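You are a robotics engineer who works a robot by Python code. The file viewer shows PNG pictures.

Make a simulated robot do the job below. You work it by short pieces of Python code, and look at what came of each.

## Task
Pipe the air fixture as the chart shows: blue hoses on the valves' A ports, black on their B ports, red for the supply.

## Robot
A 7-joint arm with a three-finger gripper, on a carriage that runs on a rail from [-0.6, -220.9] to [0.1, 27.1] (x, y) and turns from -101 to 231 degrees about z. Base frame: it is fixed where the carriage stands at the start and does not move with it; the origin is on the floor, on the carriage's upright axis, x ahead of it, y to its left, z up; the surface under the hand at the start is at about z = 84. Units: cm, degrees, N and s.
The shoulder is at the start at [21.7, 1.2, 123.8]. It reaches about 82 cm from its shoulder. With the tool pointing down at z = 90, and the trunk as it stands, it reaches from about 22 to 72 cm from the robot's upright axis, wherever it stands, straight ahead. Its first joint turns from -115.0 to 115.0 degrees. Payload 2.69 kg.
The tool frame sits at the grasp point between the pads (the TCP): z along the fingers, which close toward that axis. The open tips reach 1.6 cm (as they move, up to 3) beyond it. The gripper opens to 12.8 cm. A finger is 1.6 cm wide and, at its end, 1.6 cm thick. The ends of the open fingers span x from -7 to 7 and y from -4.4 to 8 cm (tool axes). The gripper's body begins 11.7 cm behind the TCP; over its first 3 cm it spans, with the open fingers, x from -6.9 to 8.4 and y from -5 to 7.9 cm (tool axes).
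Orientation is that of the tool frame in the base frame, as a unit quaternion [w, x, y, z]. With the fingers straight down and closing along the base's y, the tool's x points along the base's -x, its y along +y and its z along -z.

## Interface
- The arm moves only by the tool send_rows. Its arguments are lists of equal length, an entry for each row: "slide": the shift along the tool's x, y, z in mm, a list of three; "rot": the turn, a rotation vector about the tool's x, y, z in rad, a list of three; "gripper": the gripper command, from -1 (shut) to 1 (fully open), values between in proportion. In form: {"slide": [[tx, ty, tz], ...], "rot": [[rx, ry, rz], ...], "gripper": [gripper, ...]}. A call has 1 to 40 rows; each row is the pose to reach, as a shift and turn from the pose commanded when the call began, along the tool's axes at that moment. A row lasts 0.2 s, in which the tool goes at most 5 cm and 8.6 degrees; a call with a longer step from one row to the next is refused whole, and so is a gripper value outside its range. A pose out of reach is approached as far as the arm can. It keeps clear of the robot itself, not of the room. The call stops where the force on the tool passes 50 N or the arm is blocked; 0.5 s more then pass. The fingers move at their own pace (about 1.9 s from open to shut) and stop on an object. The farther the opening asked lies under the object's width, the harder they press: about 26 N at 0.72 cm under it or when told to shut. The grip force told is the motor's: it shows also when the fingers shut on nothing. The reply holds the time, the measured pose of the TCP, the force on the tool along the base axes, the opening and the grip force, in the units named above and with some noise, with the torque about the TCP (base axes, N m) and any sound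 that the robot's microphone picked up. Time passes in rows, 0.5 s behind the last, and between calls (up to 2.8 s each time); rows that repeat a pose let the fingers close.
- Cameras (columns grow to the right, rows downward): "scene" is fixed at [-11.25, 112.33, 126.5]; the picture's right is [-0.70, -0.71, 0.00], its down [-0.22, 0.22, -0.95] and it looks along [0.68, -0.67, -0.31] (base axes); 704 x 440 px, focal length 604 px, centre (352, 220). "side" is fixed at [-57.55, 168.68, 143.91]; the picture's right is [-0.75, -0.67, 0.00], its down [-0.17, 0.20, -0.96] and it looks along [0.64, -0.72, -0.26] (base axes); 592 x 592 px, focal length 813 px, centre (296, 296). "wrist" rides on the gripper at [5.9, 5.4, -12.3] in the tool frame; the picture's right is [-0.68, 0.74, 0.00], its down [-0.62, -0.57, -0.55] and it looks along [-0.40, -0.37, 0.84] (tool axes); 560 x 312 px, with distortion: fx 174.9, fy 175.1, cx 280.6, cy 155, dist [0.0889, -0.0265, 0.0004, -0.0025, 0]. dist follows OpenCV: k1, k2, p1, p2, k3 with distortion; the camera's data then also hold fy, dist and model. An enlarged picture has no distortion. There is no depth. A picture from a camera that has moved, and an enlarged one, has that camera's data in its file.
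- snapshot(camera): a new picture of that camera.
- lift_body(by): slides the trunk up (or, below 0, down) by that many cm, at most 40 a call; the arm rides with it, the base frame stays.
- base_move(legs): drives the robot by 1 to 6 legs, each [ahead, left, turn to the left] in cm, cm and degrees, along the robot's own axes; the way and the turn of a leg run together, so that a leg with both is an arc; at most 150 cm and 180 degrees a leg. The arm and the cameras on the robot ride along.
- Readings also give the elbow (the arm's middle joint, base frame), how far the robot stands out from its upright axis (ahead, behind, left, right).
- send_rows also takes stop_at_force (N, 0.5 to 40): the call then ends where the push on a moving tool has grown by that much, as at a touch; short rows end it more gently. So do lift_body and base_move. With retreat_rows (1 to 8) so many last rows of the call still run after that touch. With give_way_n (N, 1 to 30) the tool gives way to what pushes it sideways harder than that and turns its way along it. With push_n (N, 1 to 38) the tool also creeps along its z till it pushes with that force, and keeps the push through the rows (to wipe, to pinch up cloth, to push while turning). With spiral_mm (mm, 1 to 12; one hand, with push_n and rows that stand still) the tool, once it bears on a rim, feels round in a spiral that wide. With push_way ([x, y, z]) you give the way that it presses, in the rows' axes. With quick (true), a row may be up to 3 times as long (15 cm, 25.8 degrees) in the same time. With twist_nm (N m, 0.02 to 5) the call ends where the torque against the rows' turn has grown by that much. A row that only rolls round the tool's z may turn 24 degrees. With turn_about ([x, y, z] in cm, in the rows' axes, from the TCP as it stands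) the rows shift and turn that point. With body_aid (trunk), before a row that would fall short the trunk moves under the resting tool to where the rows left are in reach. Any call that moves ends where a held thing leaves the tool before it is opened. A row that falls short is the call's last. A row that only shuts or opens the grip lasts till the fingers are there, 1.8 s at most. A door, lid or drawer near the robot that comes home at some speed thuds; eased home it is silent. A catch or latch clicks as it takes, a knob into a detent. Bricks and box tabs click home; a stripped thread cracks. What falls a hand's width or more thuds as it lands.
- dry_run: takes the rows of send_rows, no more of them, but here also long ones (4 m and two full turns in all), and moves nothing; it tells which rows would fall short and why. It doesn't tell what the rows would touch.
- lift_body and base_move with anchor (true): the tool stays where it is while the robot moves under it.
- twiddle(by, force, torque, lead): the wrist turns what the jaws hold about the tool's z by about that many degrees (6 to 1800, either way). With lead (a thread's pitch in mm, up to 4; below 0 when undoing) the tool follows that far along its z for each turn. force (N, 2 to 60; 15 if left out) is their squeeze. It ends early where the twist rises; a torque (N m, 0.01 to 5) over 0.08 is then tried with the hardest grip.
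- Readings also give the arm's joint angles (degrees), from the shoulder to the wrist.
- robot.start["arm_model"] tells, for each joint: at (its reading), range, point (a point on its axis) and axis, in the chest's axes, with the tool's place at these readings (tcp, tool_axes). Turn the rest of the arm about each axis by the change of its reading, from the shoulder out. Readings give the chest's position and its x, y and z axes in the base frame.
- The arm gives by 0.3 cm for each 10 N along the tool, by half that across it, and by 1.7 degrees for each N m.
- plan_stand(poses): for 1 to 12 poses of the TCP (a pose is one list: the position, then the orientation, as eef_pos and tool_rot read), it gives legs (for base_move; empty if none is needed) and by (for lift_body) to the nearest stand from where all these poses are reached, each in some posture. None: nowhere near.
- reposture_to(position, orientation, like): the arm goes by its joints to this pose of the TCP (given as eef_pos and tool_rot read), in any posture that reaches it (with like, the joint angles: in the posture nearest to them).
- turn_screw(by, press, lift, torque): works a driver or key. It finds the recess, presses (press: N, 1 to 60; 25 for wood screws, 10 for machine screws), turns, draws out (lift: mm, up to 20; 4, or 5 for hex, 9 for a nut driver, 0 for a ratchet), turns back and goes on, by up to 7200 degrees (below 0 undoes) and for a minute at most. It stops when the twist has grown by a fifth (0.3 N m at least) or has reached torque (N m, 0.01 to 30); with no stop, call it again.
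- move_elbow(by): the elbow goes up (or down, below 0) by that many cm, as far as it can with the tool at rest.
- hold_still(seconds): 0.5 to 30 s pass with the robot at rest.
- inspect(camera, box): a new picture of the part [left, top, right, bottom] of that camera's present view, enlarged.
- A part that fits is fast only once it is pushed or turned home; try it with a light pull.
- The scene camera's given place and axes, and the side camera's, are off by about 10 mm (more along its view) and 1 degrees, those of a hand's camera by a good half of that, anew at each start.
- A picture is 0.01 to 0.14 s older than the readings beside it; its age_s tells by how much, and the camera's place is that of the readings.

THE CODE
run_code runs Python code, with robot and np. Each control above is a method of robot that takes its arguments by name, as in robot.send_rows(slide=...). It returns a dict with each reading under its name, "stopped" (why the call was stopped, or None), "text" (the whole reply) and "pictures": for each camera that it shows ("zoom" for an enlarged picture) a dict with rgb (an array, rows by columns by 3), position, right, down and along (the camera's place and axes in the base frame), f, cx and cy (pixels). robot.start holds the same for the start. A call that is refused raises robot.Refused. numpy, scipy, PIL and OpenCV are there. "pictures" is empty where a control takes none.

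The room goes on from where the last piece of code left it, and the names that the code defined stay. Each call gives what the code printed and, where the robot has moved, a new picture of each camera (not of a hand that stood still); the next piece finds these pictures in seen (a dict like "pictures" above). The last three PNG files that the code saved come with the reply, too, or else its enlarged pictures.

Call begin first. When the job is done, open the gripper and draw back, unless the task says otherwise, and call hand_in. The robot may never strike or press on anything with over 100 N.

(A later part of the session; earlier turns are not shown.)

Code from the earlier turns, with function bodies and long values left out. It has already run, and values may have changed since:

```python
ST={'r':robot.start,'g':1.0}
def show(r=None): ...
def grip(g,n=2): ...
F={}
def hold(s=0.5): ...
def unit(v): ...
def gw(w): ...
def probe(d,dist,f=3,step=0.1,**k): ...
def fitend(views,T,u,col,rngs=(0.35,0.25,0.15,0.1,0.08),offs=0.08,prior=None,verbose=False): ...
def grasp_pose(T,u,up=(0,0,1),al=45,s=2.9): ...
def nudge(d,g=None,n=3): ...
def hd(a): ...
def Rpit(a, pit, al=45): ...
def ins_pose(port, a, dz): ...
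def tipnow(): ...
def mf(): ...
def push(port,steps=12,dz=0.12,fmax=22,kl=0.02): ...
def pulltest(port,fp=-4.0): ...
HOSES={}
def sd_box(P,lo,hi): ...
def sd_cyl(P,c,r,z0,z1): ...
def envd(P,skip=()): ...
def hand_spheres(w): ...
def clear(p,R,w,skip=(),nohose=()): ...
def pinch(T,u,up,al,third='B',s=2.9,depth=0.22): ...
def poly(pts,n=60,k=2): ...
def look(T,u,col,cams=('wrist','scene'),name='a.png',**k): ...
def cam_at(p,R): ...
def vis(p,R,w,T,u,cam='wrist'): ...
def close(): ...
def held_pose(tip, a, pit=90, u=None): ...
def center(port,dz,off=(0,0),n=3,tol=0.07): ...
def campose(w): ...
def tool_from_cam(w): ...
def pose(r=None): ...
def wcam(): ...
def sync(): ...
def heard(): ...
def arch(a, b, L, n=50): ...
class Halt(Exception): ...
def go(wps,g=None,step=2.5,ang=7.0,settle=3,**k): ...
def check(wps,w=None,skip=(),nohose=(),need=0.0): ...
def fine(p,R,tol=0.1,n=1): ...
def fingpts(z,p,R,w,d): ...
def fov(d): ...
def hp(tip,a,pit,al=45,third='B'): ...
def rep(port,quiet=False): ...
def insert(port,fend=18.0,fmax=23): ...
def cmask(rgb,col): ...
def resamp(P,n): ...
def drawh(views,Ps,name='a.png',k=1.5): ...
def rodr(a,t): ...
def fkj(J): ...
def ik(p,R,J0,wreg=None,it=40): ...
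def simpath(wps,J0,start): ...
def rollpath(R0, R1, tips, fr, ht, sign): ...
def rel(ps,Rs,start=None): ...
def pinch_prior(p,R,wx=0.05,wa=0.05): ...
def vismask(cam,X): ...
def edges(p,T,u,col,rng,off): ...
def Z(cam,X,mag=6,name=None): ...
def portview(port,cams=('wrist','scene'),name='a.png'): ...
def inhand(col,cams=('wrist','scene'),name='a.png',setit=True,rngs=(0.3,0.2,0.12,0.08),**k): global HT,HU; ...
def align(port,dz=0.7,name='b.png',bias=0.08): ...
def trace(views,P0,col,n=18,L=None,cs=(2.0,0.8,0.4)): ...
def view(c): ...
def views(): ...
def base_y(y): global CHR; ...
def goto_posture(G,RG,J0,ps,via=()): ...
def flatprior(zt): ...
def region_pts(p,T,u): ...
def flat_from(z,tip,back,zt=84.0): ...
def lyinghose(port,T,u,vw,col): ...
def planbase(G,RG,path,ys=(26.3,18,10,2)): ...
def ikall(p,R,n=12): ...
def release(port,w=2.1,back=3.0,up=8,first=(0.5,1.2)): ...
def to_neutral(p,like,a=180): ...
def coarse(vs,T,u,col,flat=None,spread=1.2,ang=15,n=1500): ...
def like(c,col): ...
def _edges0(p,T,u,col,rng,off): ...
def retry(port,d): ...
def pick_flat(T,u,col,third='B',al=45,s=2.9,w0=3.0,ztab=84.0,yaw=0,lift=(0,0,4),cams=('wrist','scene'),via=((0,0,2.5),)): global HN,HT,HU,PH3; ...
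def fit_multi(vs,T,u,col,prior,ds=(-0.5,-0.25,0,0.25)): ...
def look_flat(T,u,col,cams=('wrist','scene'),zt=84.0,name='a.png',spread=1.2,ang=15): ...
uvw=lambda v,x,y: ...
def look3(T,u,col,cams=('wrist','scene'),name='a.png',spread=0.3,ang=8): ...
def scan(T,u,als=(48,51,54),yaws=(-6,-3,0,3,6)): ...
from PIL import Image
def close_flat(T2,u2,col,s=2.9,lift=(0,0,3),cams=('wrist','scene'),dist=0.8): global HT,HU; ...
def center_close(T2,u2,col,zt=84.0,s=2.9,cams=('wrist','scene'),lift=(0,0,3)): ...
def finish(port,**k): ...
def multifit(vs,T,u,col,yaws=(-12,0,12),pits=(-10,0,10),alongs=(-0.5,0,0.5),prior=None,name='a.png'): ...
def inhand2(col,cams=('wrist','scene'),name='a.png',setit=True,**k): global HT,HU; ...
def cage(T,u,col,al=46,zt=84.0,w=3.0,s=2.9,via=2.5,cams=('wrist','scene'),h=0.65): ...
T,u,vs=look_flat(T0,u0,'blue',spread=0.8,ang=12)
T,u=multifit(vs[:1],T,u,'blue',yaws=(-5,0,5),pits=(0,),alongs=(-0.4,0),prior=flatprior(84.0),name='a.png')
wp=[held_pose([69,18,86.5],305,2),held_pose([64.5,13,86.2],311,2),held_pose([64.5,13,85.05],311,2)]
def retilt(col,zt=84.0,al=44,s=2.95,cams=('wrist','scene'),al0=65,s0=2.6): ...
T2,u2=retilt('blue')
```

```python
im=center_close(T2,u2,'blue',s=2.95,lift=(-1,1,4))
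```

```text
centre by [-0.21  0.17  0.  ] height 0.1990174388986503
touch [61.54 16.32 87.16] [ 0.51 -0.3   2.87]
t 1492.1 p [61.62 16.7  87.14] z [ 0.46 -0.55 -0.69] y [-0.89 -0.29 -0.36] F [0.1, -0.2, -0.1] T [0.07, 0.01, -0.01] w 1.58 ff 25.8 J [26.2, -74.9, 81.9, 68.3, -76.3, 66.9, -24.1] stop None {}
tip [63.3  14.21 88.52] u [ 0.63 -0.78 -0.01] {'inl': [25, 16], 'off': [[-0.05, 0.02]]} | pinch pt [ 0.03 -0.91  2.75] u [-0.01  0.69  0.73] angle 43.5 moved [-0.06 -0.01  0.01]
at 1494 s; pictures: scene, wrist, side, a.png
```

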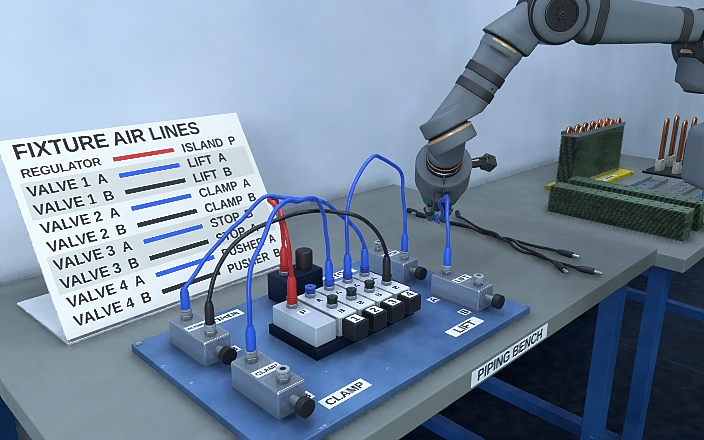

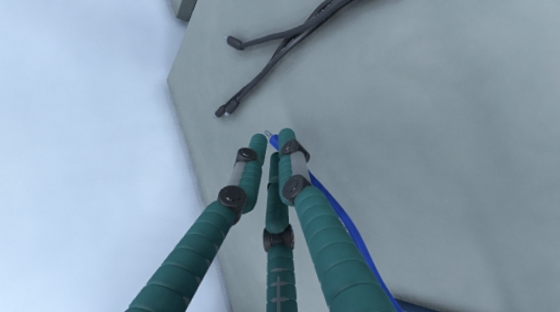

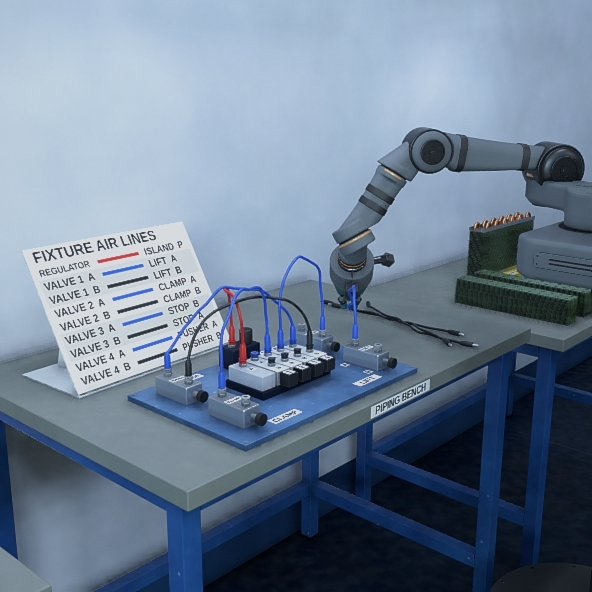

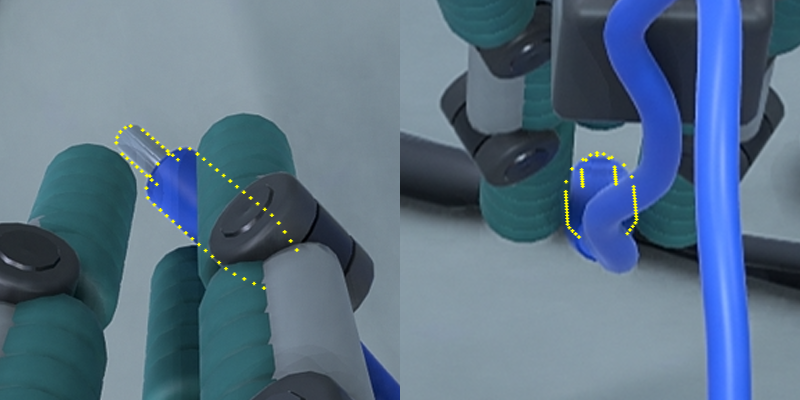

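```python
wp=[held_pose([57,16,98],295,15),held_pose([44,15,105],260,25),held_pose([32,16,108],235,30)]
print(simpath(wp,ST['r']['joint angles'],pose()));check(wp,1.6)
go(wp,step=1.5,ang=5,stop_at_force=6);base_y(24);hold();sync();show()
inhand2('blue',yaws=(0,),pits=(0,-5))
```

```text
(0.0, 32, array([  48., -103.,   27.,   99.,  -25.,   84.,    7.]))
path clear [(4.88, 'table'), (9.5, 'sSTOPB'), (6.3, '3A', 'body')] | every row is in reach
base [0.22, 23.55, 0.7] None
t 1512.7 p [ 33.38  35.59 112.27] z [-0.15 -0.24 -0.96] y [-0.44  0.89 -0.15] F [0.1, 0.7, 0.0] T [-0.03, -0.01, -0.03] w 1.58 ff 25.5 J [45.0, -100.3, 23.1, 100.0, -26.2, 87.0, 5.5] stop None {}
71 [ 32.01  33.51 108.07] [-0.49 -0.71 -0.5 ] {'inl': [29, 42], 'off': [[-0.0, 0.02]]} pinch frame [ 0.01 -0.91  2.72] [-0.01  0.69  0.72]
71 [ 32.01  33.52 108.07] [-0.5  -0.71 -0.5 ] {'inl': [29, 42], 'off': [[-0.0, 0.02]]} pinch frame [ 0.01 -0.91  2.72] [-0.01  0.7   0.72]
angle 44.0 moved [ 0.03 -0.   -0.05]
at 1513 s; pictures: scene, wrist, side, a.png
```

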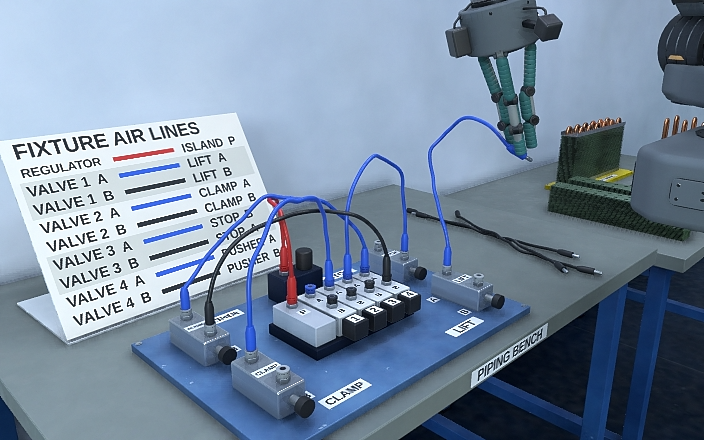

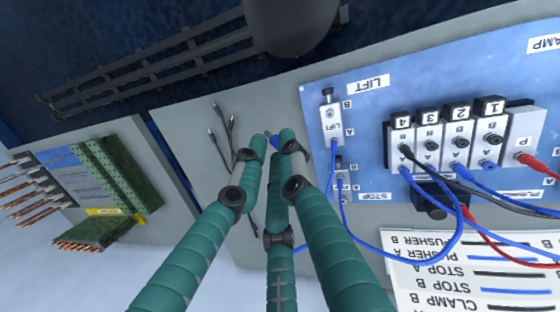

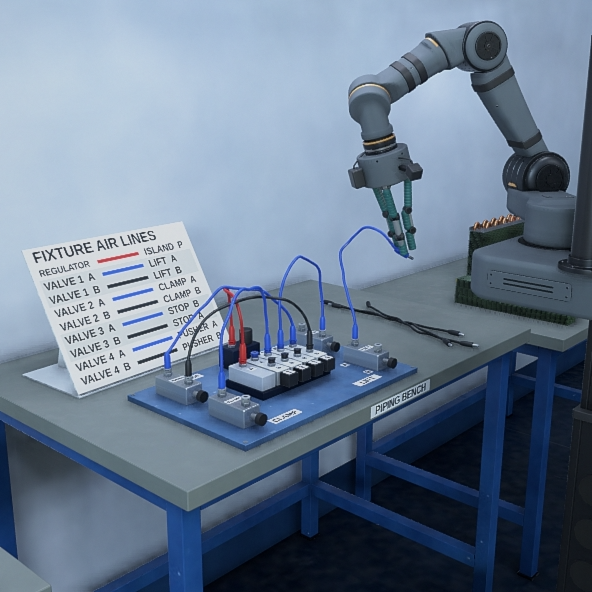

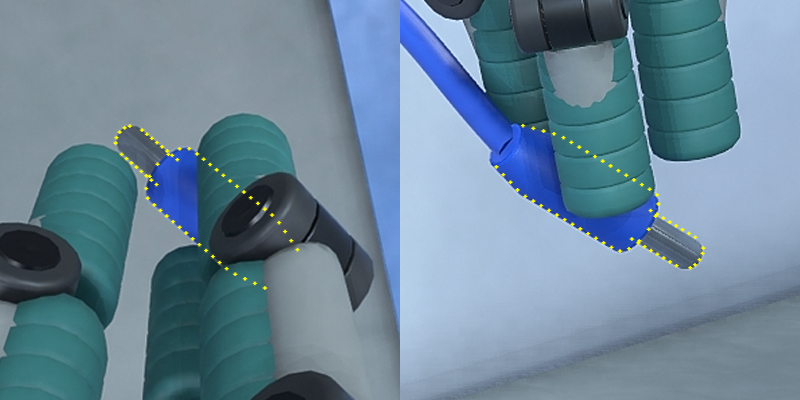

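```python
for a in (165,170,175,180,185,190,195,200):
    ps=[clear(*held_pose(F['1A']+[dx,0,dz],a),w,skip=('1A',)) for dx,dz,w in ((0,-1.45,1.6),(0,-1.3,2.1),(0,1.7,1.6),(-3,1.7,1.6))]
    print(a,ps[0],ps[1][0],ps[2][0],ps[2][2],ps[3][0])
```

```text
165 ((0.34, 'f1A'), (7.7, 'sCLAMPA'), (0.5, 'red', 'finger')) (0.35, 'sP') (1.78, 's2A') (0.8, 'red', 'finger') (2.24, 'f1B')
170 ((0.34, 'f1A'), (8.4, 'sCLAMPA'), (0.8, 'red', 'finger')) (0.38, 'f1B') (1.71, 's2A') (0.9, '2A', 'finger') (2.24, 'f1B')
175 ((0.34, 'f1A'), (9.3, 'sCLAMPA'), (1.1, 'red', 'finger')) (0.3, 'f1B') (1.66, 's2A') (0.9, '2A', 'finger') (2.24, 'f1B')
180 ((0.34, 'f1A'), (10.2, 'sCLAMPA'), (1.3, 'red', 'finger')) (0.27, 'f1B') (1.63, 's2A') (0.8, '2A', 'finger') (2.24, 'f1B')
185 ((0.34, 'f1A'), (10.4, 'sol'), (1.2, '2A', 'finger')) (0.29, 'f1B') (1.61, 's2A') (0.6, '2A', 'finger') (2.24, 'f1B')
190 ((0.34, 'f1A'), (10.3, 'sol'), (1.0, '2A', 'finger')) (0.36, 'f1B') (1.59, 's2A') (0.4, '2A', 'finger') (2.24, 'f1B')
195 ((0.34, 'f1A'), (9.9, 's4B'), (0.8, '2A', 'finger')) (0.47, 'f1B') (1.58, 's2A') (0.2, '2A', 'finger') (2.24, 'f1B')
200 ((0.34, 'f1A'), (9.2, 's4B'), (0.6, '2A', 'finger')) (0.47, 's2A') (1.59, 's2A') (-0.1, '2A', 'finger') (2.24, 'f1B')
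at 1513 s; pictures: none, as the robot has not moved
```

```python
wp=[held_pose([31,47,109],205,50),held_pose([33,58,102],185,75),held_pose([38,62,95],175,90),held_pose([43.5,62,93.2],175,90)]
check(wp+[held_pose(F['1A']+[0,0,1.7],175),held_pose(F['1A']-[0,0,2],175)],1.6,need=-1)
go(wp,step=1.0,ang=4,stop_at_force=6);hold();show()
vw=views();Image.fromarray(vw[0]['rgb']).resize((1120,624)).save('a.png')
```

```text
path clear [(0.01, 'island'), (8.9, 'sCLAMPA'), (0.9, '2A', 'finger')] | every row is in reach
t 1530.5 p [41.04 62.38 97.24] z [ 0.69 -0.07 -0.72] y [0.44 0.83 0.34] F [0.2, 0.1, 0.6] T [0.02, 0.02, 0.0] w 1.58 ff 25.8 J [20.0, -108.3, 66.7, 71.2, -72.0, 70.9, 139.1] stop None {}
at 1531 s; pictures: scene, wrist, side, a.png
```

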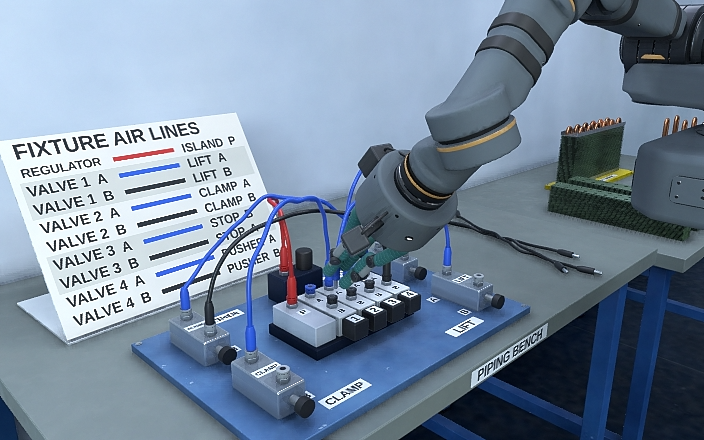

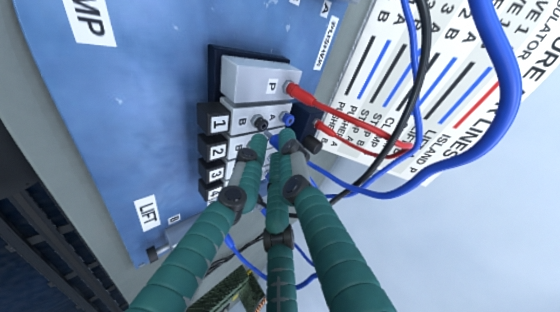

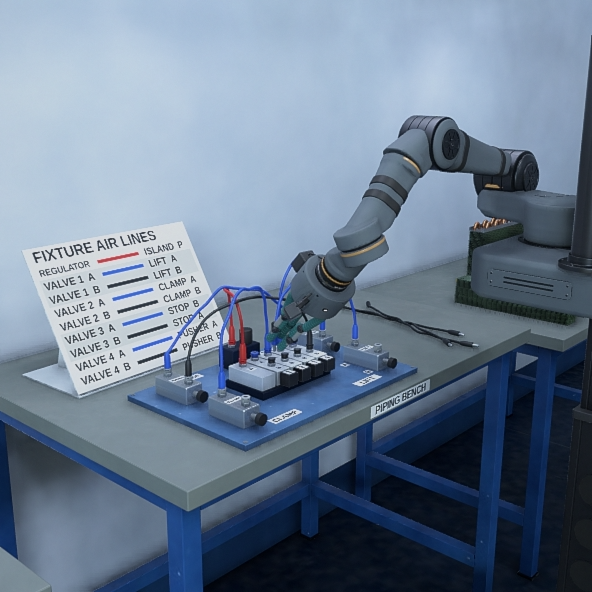

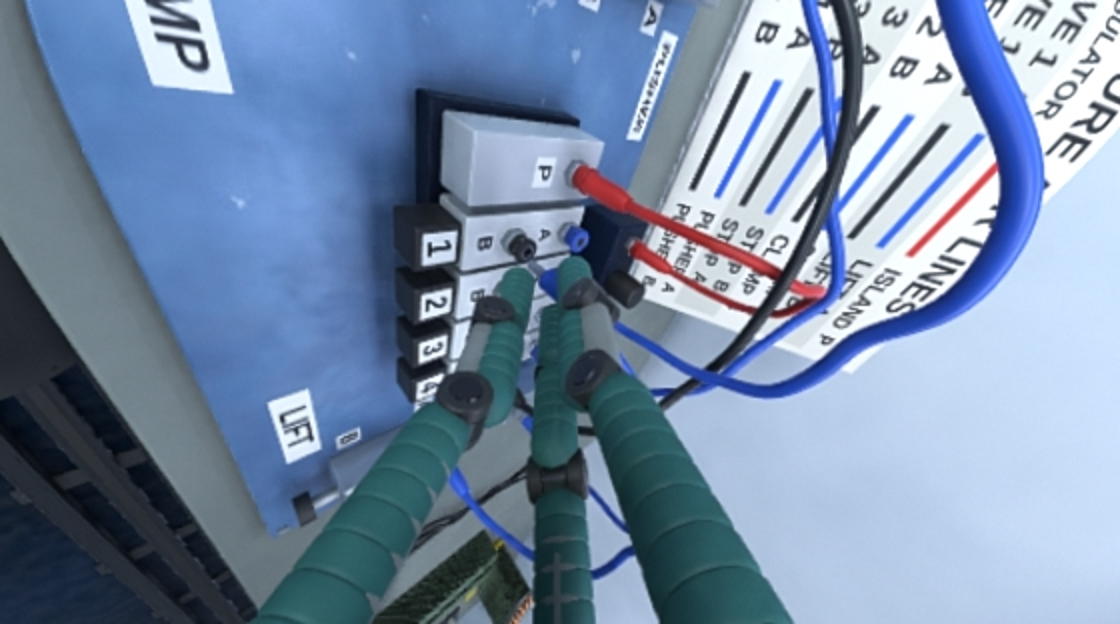

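```python
sync();go([held_pose(F['1A']+[0,0,1.7],175,90)],step=0.5,ang=4,stop_at_force=4);hold();show()
im=inhand('blue',cams=('wrist',),setit=False,rngs=(0.15,0.1,0.08),name='c.png')
align('1A');snap=insert('1A');_=portview('1A')
```

```text
t 1534.4 p [46.81 61.9  97.4 ] z [ 0.69 -0.08 -0.72] y [0.44 0.83 0.34] F [0.4, 0.6, 0.3] T [0.02, -0.02, 0.01] w 1.58 ff 25.1 J [21.4, -102.6, 67.5, 69.0, -74.2, 67.8, 136.2] stop None {}
tip [49.32 61.43 93.31] u [ 0.02  0.01 -1.  ] {'inl': [29], 'off': []} | pinch pt [-0.   -0.87  2.62] u [-0.02  0.69  0.72] angle 43.5 moved [ 0.04  0.03 -0.09]
hole off [-0.08  0.11  0.  ] 38.9 True correct by [ 0.24 -0.16  0.  ] dz 0.54
hole off [-0.01  0.07  0.  ] 60.3 True correct by [-0.14  0.05  0.  ] dz 0.48
hole off [0.07 0.1  0.  ] 53.9 True correct by [ 0.1  -0.01  0.  ] dz 0.57
  d 0.53 xy 0.09 -0.05 F 0.6 -0.2 0.6 w 1.58  
  d 0.51 xy 0.12 0.08 F 0.1 -0.4 4.0 w 1.58  
  d 0.79 xy 0.11 -0.05 F 0.4 -0.4 3.9 w 1.58  
  d 0.79 xy -0.06 0.02 F -0.4 0.1 5.4 w 1.58  
  d 0.97 xy 0.11 -0.08 F -0.6 -0.1 7.9 w 1.58  
  d 1.14 xy 0.13 0.04 F -0.9 -0.9 9.9 w 1.58  
  d 1.02 xy 0.12 0.05 F -0.2 -0.9 12.7 w 1.58  
  d 0.97 xy 0.12 -0.10 F -0.1 -1.1 15.5 w 1.58  
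  d 1.45 xy 0.06 -0.01 F 1.4 0.5 11.8 w 1.58 ['heard: snap'] 
  d 1.54 xy 0.19 0.00 F 0.3 -0.8 13.9 w 1.58  
  d 1.54 xy 0.19 0.01 F 0.9 -1.3 17.4 w 1.58  
  d 1.54 xy 0.21 0.02 F 1.2 0.1 19.1 w 1.58  
  d 1.59 xy -0.01 0.10 F 1.2 0.1 19.1 w 1.58  
SNAP True
tip-port [-0.01  0.1  -1.59] u [ 0.03  0.01 -1.  ]
at 1555 s; pictures: scene, wrist, side, c.png, b.png, a.png
```

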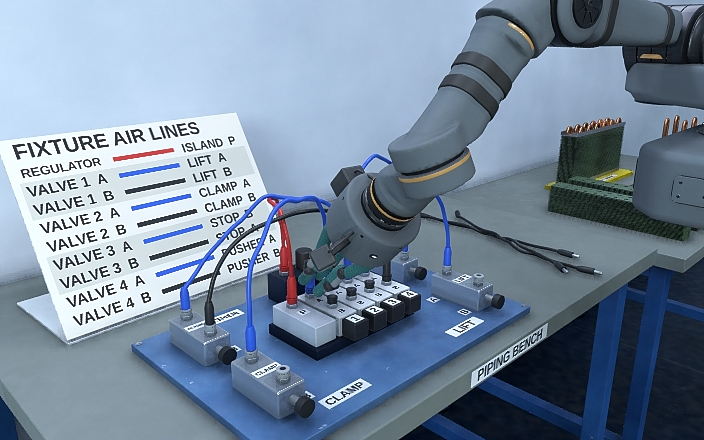

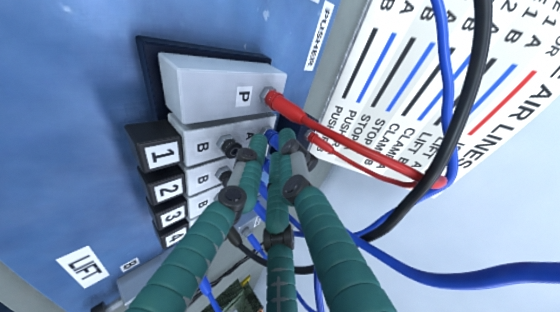

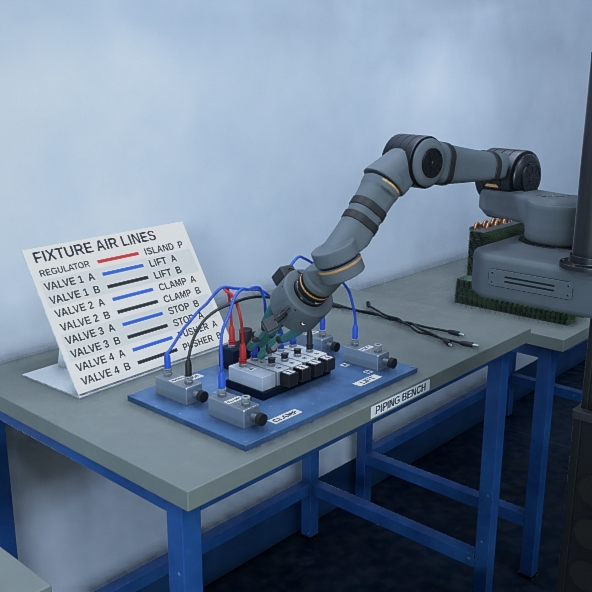

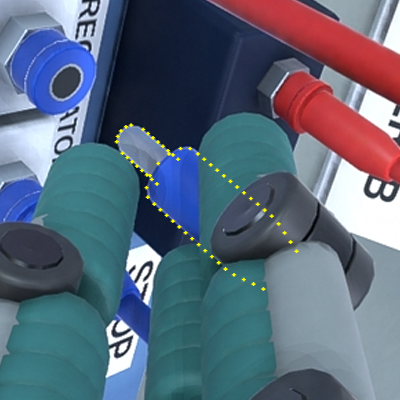

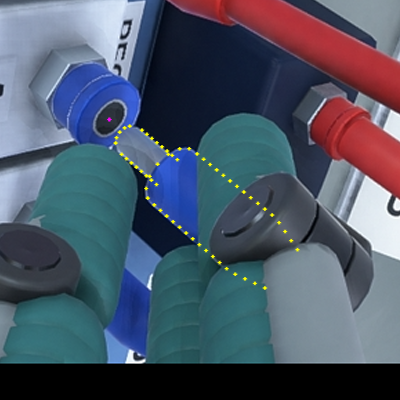

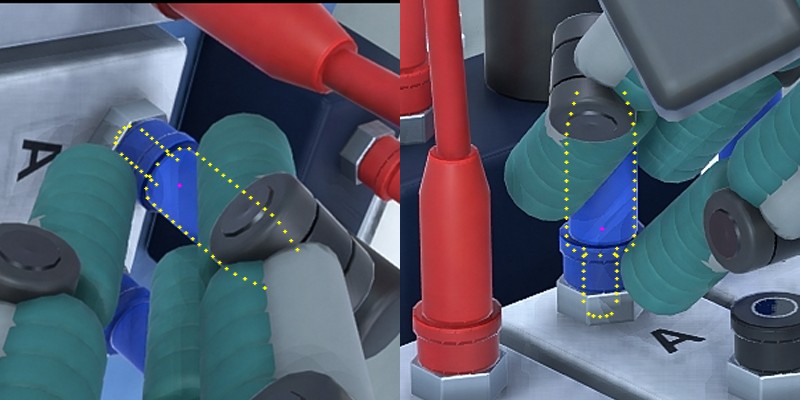

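```python
if finish('1A',back=8,up=6,first=(1.0,1.2)):
    wp=[hp([33,62,105],178,60)]
    check(wp,2.1);go(wp,step=1.5,ang=5,stop_at_force=6);hold();vw=views();show()
    wp=[hp([32,44,106],185,45)]
    check(wp,2.1);go(wp,step=2,ang=5,stop_at_force=6);hold();vw2=views();show()
    P=trace([vw[0]]+vw2,arch('1A','LIFTA',36.3),'blue',L=36.3);print(np.round(P,1).tolist());HOSES['1A']=resamp(P,70)
    drawh([vw[0],vw2[0],vw2[1]],[resamp(P,40)],k=1.5)
```

```text
d 1.55 xy 0.20 0.02 F -1.0 -0.1 10.5 w 1.58  
  d 1.58 xy 0.10 0.06 F -1.6 1.0 3.4 w 1.58  
  d 1.58 xy 0.10 0.03 F 0.6 2.6 -2.6 w 1.58  
  d 1.57 xy 0.10 0.03 F 0.3 3.0 -2.5 w 1.58  
  d 1.57 xy 0.10 0.05 F -1.3 2.1 -5.3 w 1.58  
path clear [(0.31, 'f1B'), (9.9, 'sCLAMPA'), (1.2, 'red', 'finger')] | every row is in reach
t 1567.5 p [ 37.33  62.77 103.55] z [ 0.69 -0.08 -0.72] y [0.44 0.83 0.34] F [-0.2, -0.7, -0.2] T [-0.01, 0.0, 0.02] w 2.06 ff 0.0 J [16.8, -110.1, 58.0, 73.7, -70.5, 79.8, 133.4] stop None {}
path clear [(11.04, 'sol'), (22.4, 'fCLAMPB'), (6.1, '2A', 'finger')] | every row is in reach
t 1572.0 p [ 33.01  62.11 109.89] z [ 0.26 -0.01 -0.96] y [0.51 0.85 0.13] F [0.0, 0.2, 0.1] T [0.01, -0.02, -0.02] w 2.06 ff 0.0 J [18.6, -101.8, 40.4, 75.2, -38.0, 75.5, 101.9] stop None {}
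path clear [(16.11, 's4B'), (28.9, 's4B'), (10.5, '2A', 'finger')] | every row is in reach
t 1580.4 p [ 33.33  44.12 110.94] z [-0. -0. -1.] y [ 0.42  0.91 -0.  ] F [0.5, -0.1, 0.2] T [-0.02, 0.03, 0.02] w 2.06 ff 0.1 J [43.6, -106.3, 22.2, 103.4, -17.5, 64.0, 71.1] stop None {}
[[49.3, 61.5, 94.3], [48.5, 60.7, 96.1], [47.8, 59.8, 97.8], [47.1, 58.8, 99.5], [46.3, 57.5, 101.0], [45.7, 56.0, 102.3], [45.2, 54.3, 103.6], [44.9, 52.5, 104.6], [44.4, 50.5, 105.0], [43.9, 48.4, 105.0], [43.4, 46.4, 104.7], [43.0, 44.3, 104.1], [42.7, 42.6, 103.0], [42.5, 41.2, 101.4], [42.3, 40.3, 99.5], [42.2, 39.7, 97.5], [42.2, 39.3, 95.4], [42.1, 38.9, 93.3]]
at 1580 s; pictures: scene, wrist, side, a.png
```

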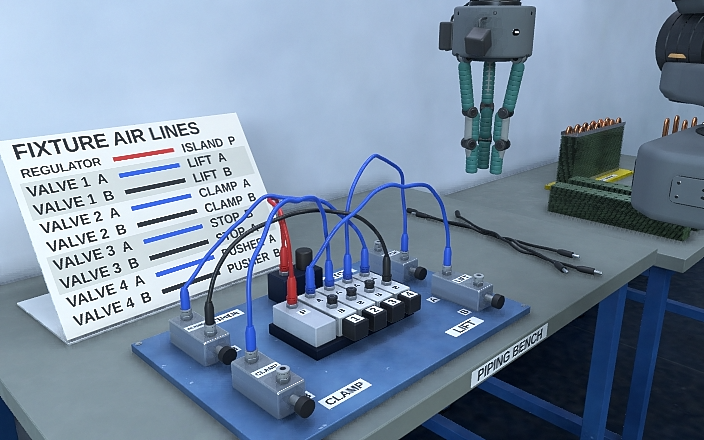

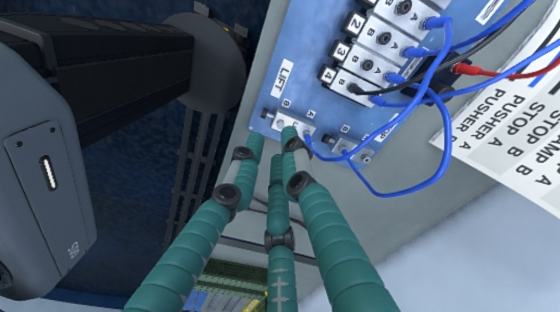

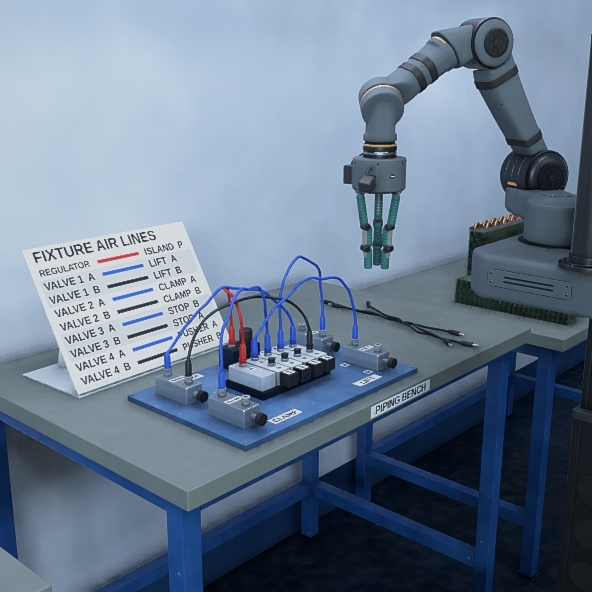

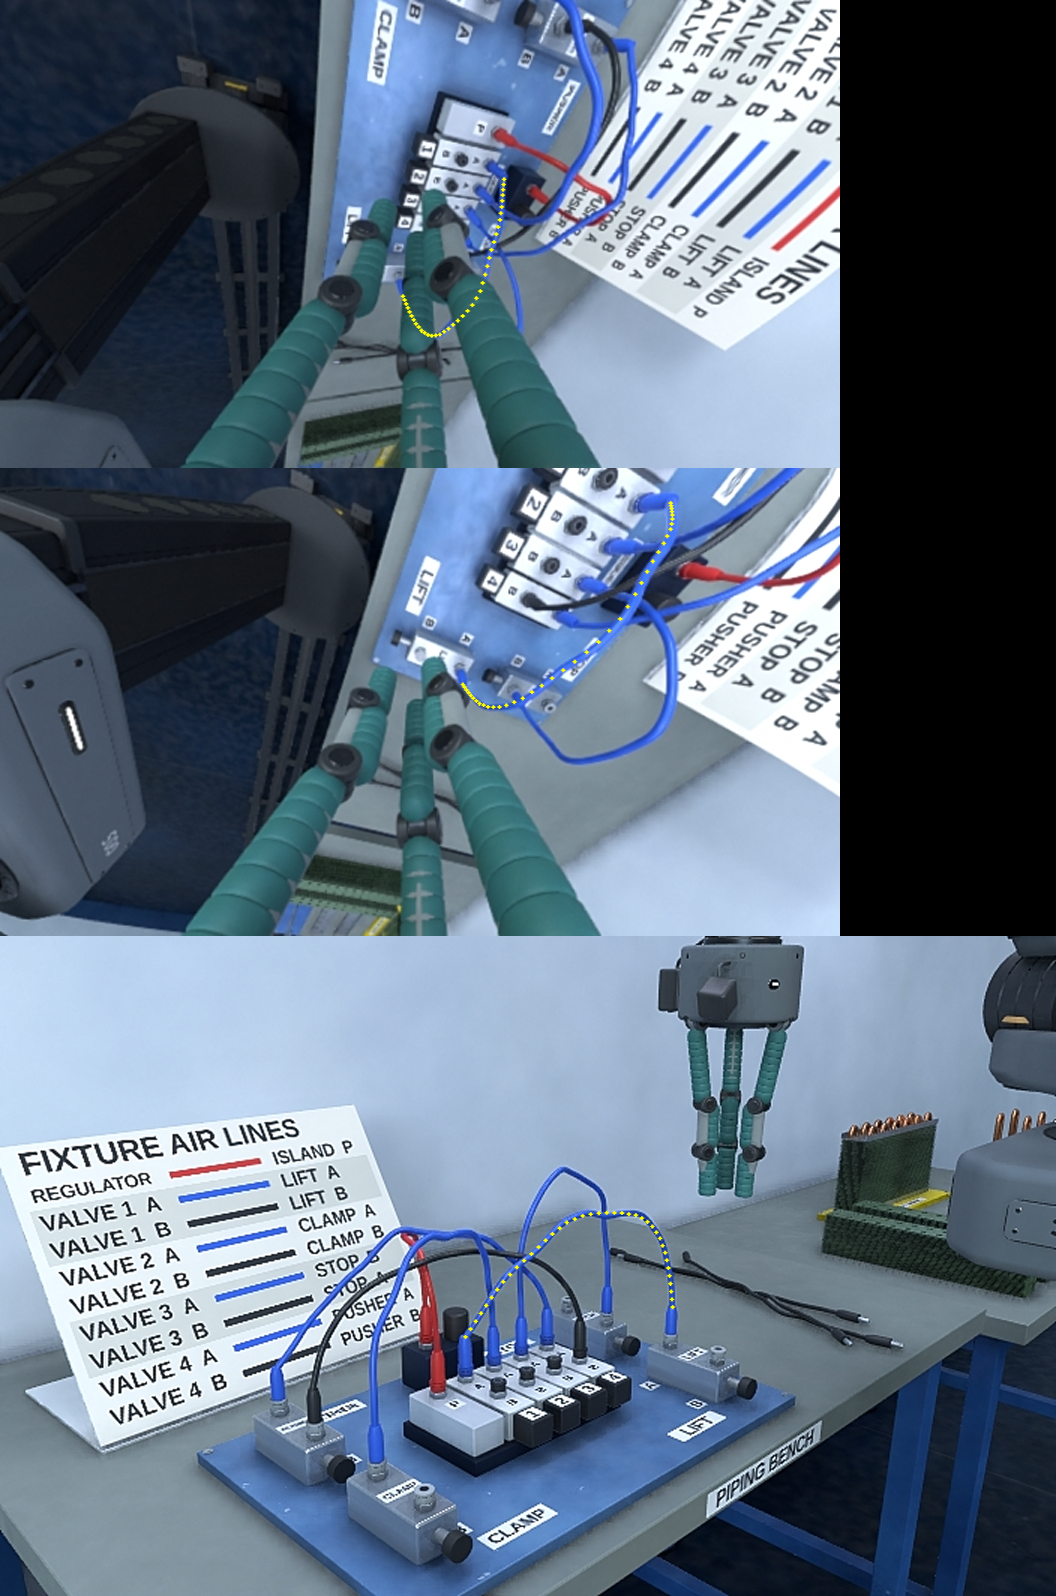

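```python
wp=[hp([38,30,112],190,45),hp([48,26,108],200,45)];check(wp,2.1);go(wp,step=2.5,ang=6,stop_at_force=6)
base_y(8);hold();sync()
wp=[hp([50,-4,98],200,45)];check(wp,2.1);go(wp,g=gw(3),step=2.5,ang=6,stop_at_force=6);hold();show()
vw=views()
z1=Z('wrist',np.array([48,8,84.3]),2.5);z2=Z('wrist',np.array([68,4,84.3]),2.5);z3=Z('wrist',np.array([34,10,84.3]),2.5)
Image.fromarray(z1['rgb']).save('a.png');Image.fromarray(z2['rgb']).save('b.png');Image.fromarray(z3['rgb']).save('c.png')
```

```text
path clear [(16.34, 'sLIFTA'), (29.4, 's4B'), (8.4, '1A', 'finger')] | every row is in reach
base [-0.02, 7.58, 0.7] None
path clear [(15.83, 'table'), (30.2, 'table'), (29.0, '3A', 'finger')] | every row is in reach
t 1603.5 p [ 51.45  -3.47 102.82] z [-0.01  0.   -1.  ] y [0.17 0.99 0.  ] F [-0.5, -0.3, 0.6] T [0.02, -0.02, 0.01] w 2.98 ff 0.0 J [67.6, -71.5, 38.4, 96.8, -13.8, 52.6, 0.4] stop None {}
at 1603 s; pictures: scene, wrist, side, a.png, b.png, c.png
```

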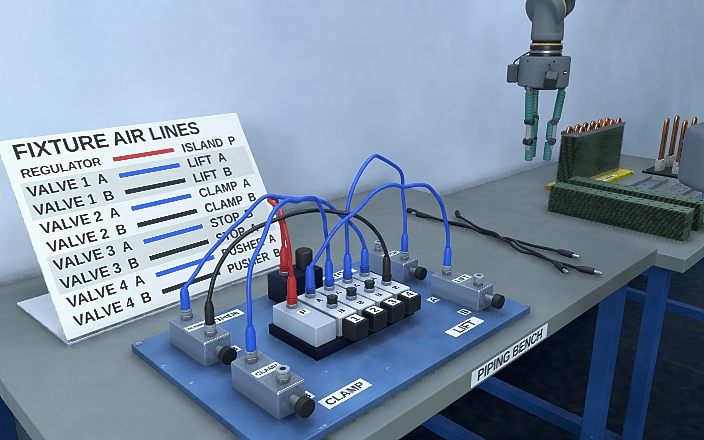

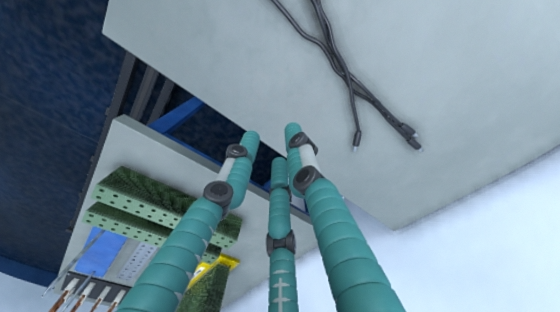

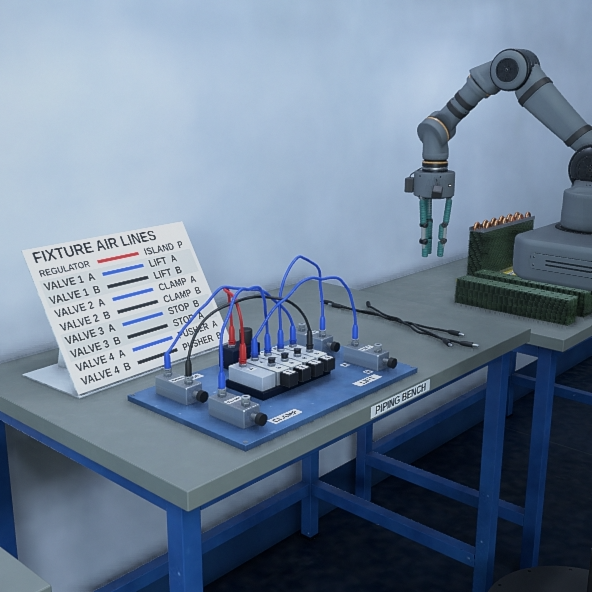

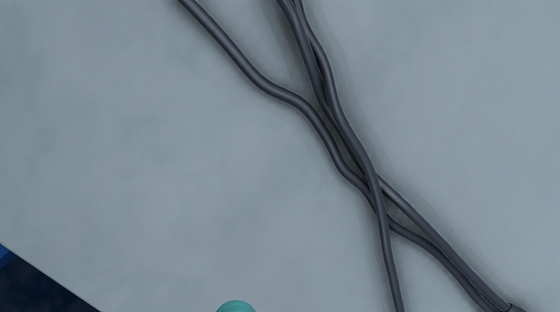

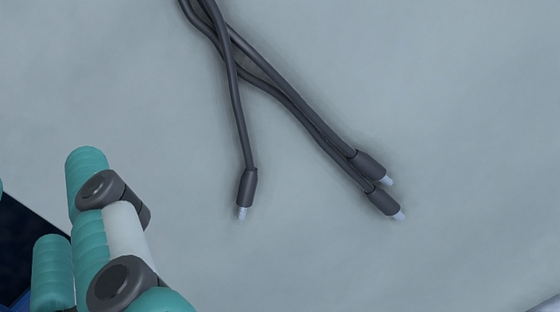

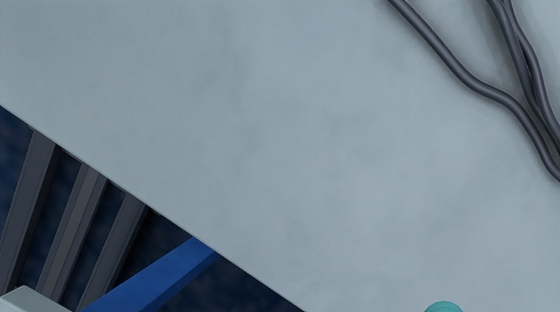

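```python
T0,u0=flat_from(z2,(241,218),(251,168));print(T0,u0);a0=np.degrees(np.arctan2(u0[1],u0[0]))%360;print(a0)
G,RG=pinch(T0,u0,[0,0,1],46,'B')
for a in (70,90,220,230,240,250,270,300,330):
    p,R=hp(F['STOPA']-[0,0,1.5],a,90,47);print(a,clear(p,R,2.1,skip=('STOPA',)),len(ikall(p,R)))
```

```text
len 4.34
[69.33 -1.73 84.6 ] [ 0.67 -0.75  0.  ]
311.77128852332936
70 ((0.29, 'STOP'), (5.5, 'knob'), (3.6, '3A', 'finger')) 0
90 ((0.33, 'fSTOPA'), (4.9, 'knob'), (0.9, '4A', 'body')) 0
220 ((0.27, 'STOP'), (5.4, 'sLIFTA'), (0.8, '3A', 'finger')) 7
230 ((0.27, 'STOP'), (6.5, 'sLIFTA'), (1.6, '3A', 'finger')) 8
240 ((0.27, 'STOP'), (8.3, 'sLIFTA'), (1.9, '3A', 'finger')) 12
250 ((0.29, 'STOP'), (10.3, 'sLIFTA'), (2.3, '3A', 'finger')) 10
270 ((0.33, 'fSTOPA'), (13.0, 'sSTOPB'), (3.3, '3A', 'finger')) 8
300 ((0.27, 'STOP'), (13.8, 'table'), (3.8, '3A', 'finger')) 3
330 ((0.3, 'STOP'), (12.8, 'chart'), (4.5, '3A', 'finger')) 0
at 1603 s; pictures: none, as the robot has not moved
```

```python
wp=[hp([58,-2,98],260,40),hp(T0+[0,0,8],a0,15)];print(simpath(wp+[(G,RG)],ST['r']['joint angles'],pose()));check(wp,3.0)
go(wp,step=2,ang=7,stop_at_force=6);hold()
T,u,vs=look_flat(T0,u0,'black',spread=0.6,ang=10)
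T2,u2=cage(T,u,'black',al=45)
```

```text
(0.02, 45, array([ 54., -82.,  83.,  68., -86.,  53., -26.]))
path clear [(8.67, 'table'), (19.1, 'table'), (29.5, '3A', 'body')] | every row is in reach
coarse 0.58
tip [69.54 -1.96 84.55] u [ 0.66 -0.75  0.01] {'inl': [60, 40], 'off': [[-0.14, -0.01]]}
path clear [(0.38, 'table'), (7.3, 'table'), (19.7, '3A', 'body')] | every row is in reach
82 [69.71 -1.94 84.61] [ 0.65 -0.76  0.02] {'inl': [39, 43], 'off': [[0.02, 0.05]]} pinch frame [ 0.16 -1.35  3.4 ] [-0.01  0.72  0.7 ]
81 [69.71 -1.93 84.61] [ 0.66 -0.75  0.02] {'inl': [39, 42], 'off': [[0.02, 0.05]]} pinch frame [ 0.16 -1.35  3.4 ] [-0.01  0.72  0.7 ]
80 [69.72 -1.93 84.6 ] [ 0.66 -0.75  0.01] {'inl': [38, 42], 'off': [[0.02, 0.06]]} pinch frame [ 0.16 -1.35  3.41] [-0.    0.71  0.7 ]
at 1617 s; pictures: scene, wrist, side, a.png, b.png
```

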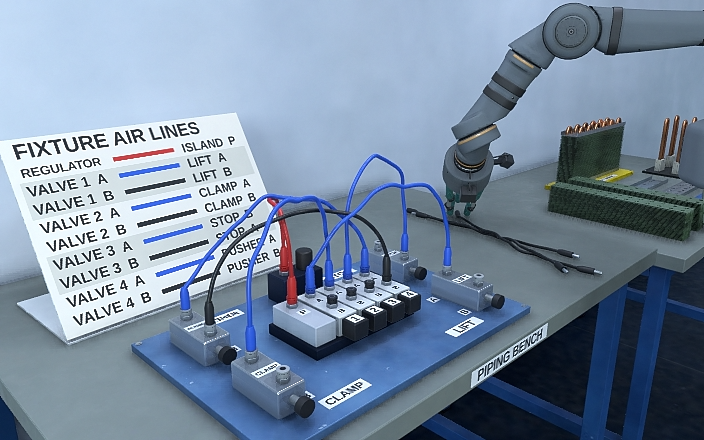

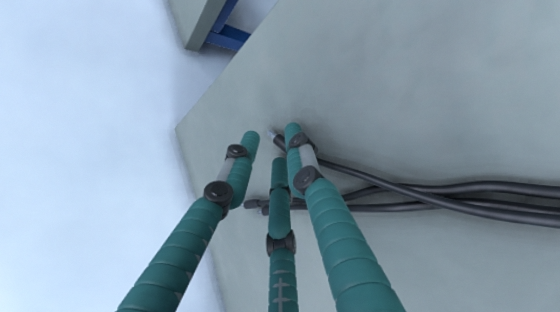

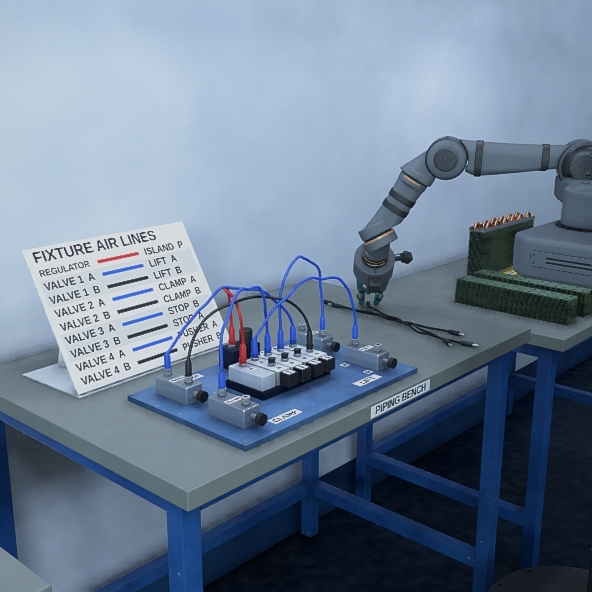

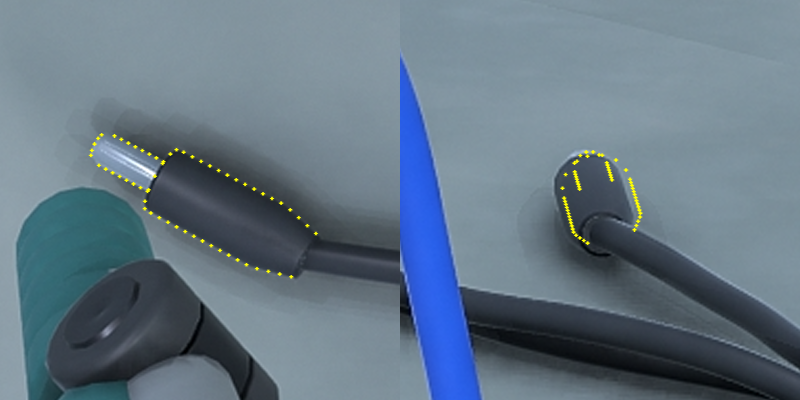

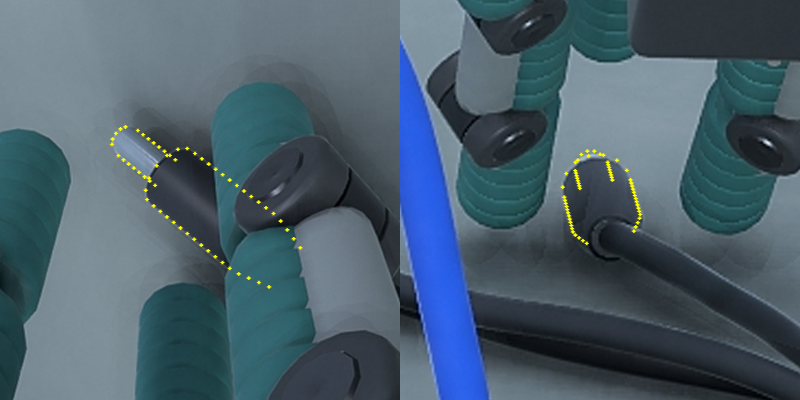

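```python
im=center_close(T2,u2,'black',lift=(0,0,4))
wp=[held_pose([66,1,100],305,10),held_pose([60,4,110],295,20)]
print(simpath(wp,ST['r']['joint angles'],pose()));check(wp,1.6)
go(wp,step=1.2,ang=5,stop_at_force=5);hold();show()
```

```text
centre by [0.17 0.05 0.  ] height 0.8580932395845622
touch [66.83  1.37 87.18] [0.24 0.1  2.57]
t 1623.5 p [66.77  1.3  87.11] z [ 0.47 -0.53 -0.71] y [-0.88 -0.31 -0.35] F [0.8, -0.8, 0.2] T [-0.02, 0.01, -0.03] w 1.61 ff 26.0 J [53.8, -81.8, 82.4, 67.1, -86.0, 54.1, -27.6] stop None {}
tip [69.58 -1.73 88.5 ] u [ 0.65 -0.76 -0.02] {'inl': [27, 28], 'off': [[-0.03, 0.02]]} | pinch pt [ 0.02 -0.82  2.8 ] u [-0.01  0.7   0.71] angle 44.4 moved [-0.03  0.02  0.11]
(0.0, 52, array([ 46., -76.,  35.,  83., -50.,  78., -64.]))
path clear [(4.94, 'table'), (11.9, 'table'), (20.9, '3A', 'body')] | every row is in reach
t 1636.6 p [ 58.77   6.8  113.89] z [ 0.2  -0.39 -0.9 ] y [-0.97  0.04 -0.23] F [0.4, -0.2, 0.0] T [-0.05, 0.0, 0.03] w 1.61 ff 25.9 J [43.9, -73.4, 33.8, 83.2, -50.7, 79.4, -65.6] stop None {}
at 1637 s; pictures: scene, wrist, side, a.png
```

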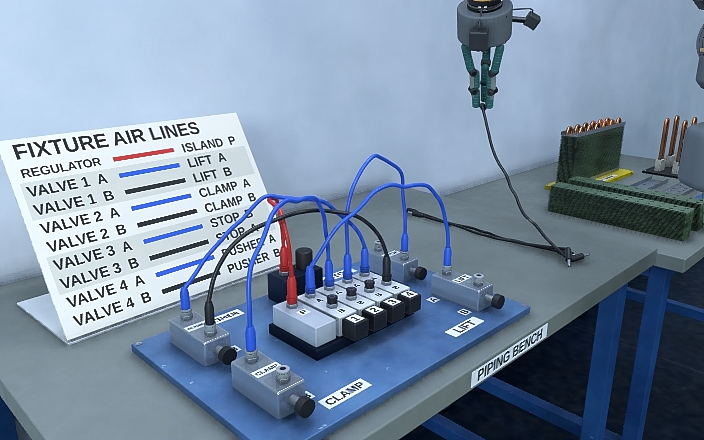

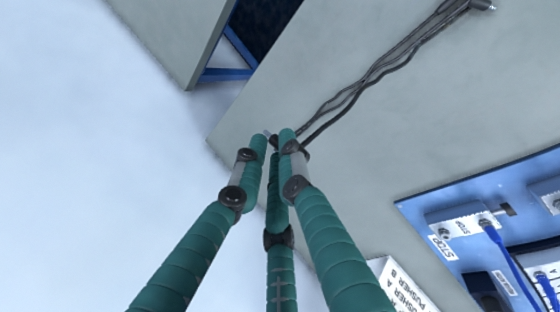

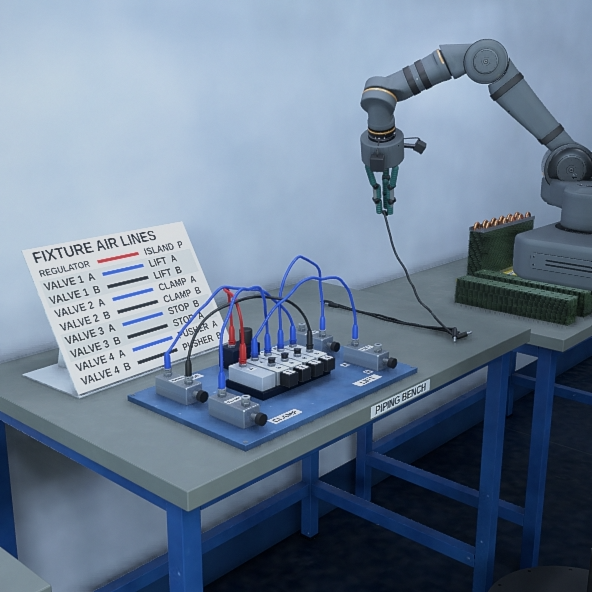

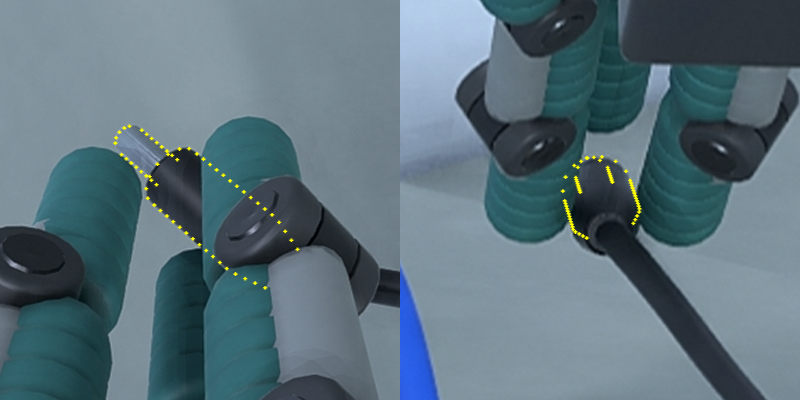

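```python
X=np.array([34.5,9,85]);zs=[Z(c,X,4 if c=='wrist' else 6) for c in ('wrist','scene','side')]
Image.fromarray(zs[0]['rgb']).resize((1120,624),Image.BICUBIC).save('a.png');Image.fromarray(zs[1]['rgb']).save('b.png')
```

```text
at 1637 s; pictures: a.png, b.png
```

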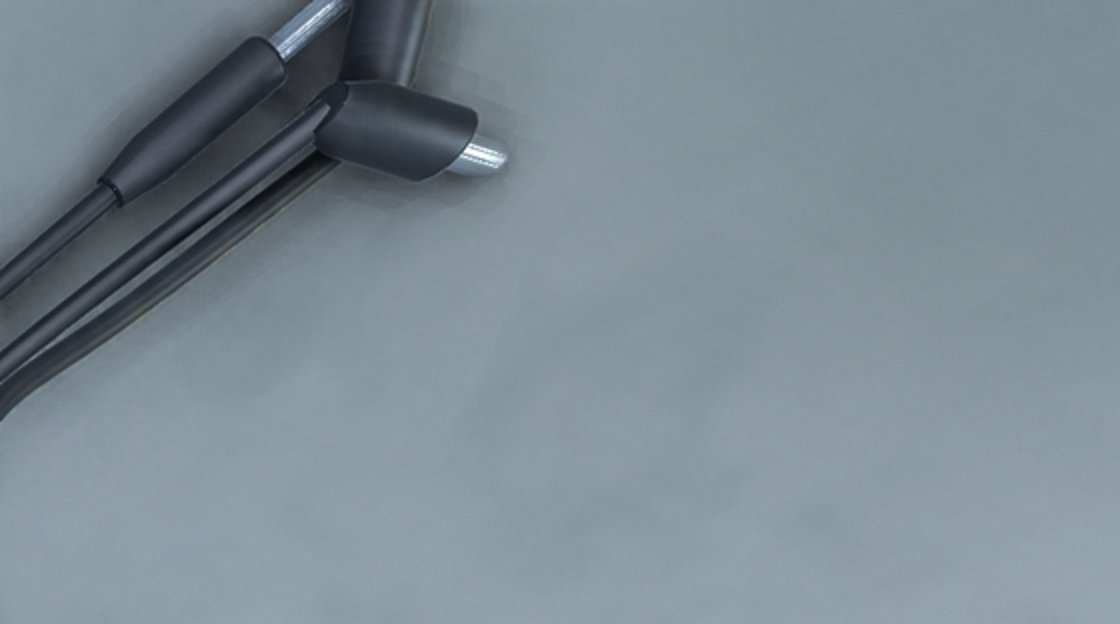

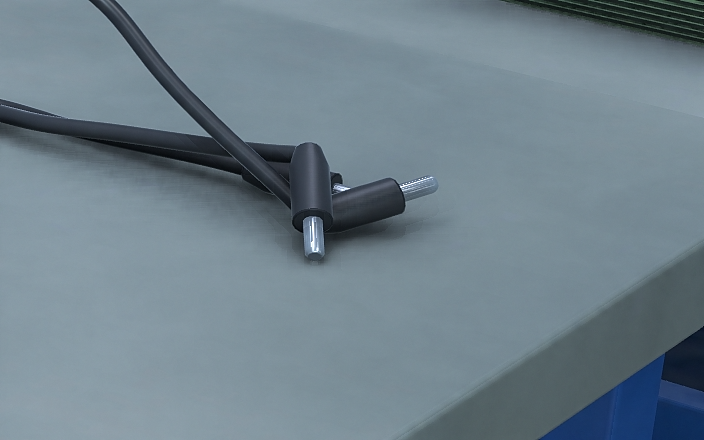

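```python
wp=[held_pose([57,7,116],290,22),held_pose([55,8,122],285,25)]
print(simpath(wp,ST['r']['joint angles'],pose()));check(wp,1.6)
go(wp,step=0.6,ang=3,stop_at_force=4);hold(2);show()
```

```text
(0.0, 40, array([ 31., -64.,  22.,  73., -55., 110., -77.]))
path clear [(27.38, 'table'), (35.9, 'sSTOPB'), (29.7, '3A', 'body')] | every row is in reach
t 1644.9 p [ 54.17  10.56 126.13] z [ 0.12 -0.34 -0.93] y [-0.96  0.22 -0.2 ] F [-1.2, 0.4, 0.0] T [0.02, -0.01, -0.02] w 1.61 ff 25.5 J [29.5, -61.3, 20.6, 73.1, -56.4, 111.4, -78.7] stop None {}
at 1645 s; pictures: scene, wrist, side
```

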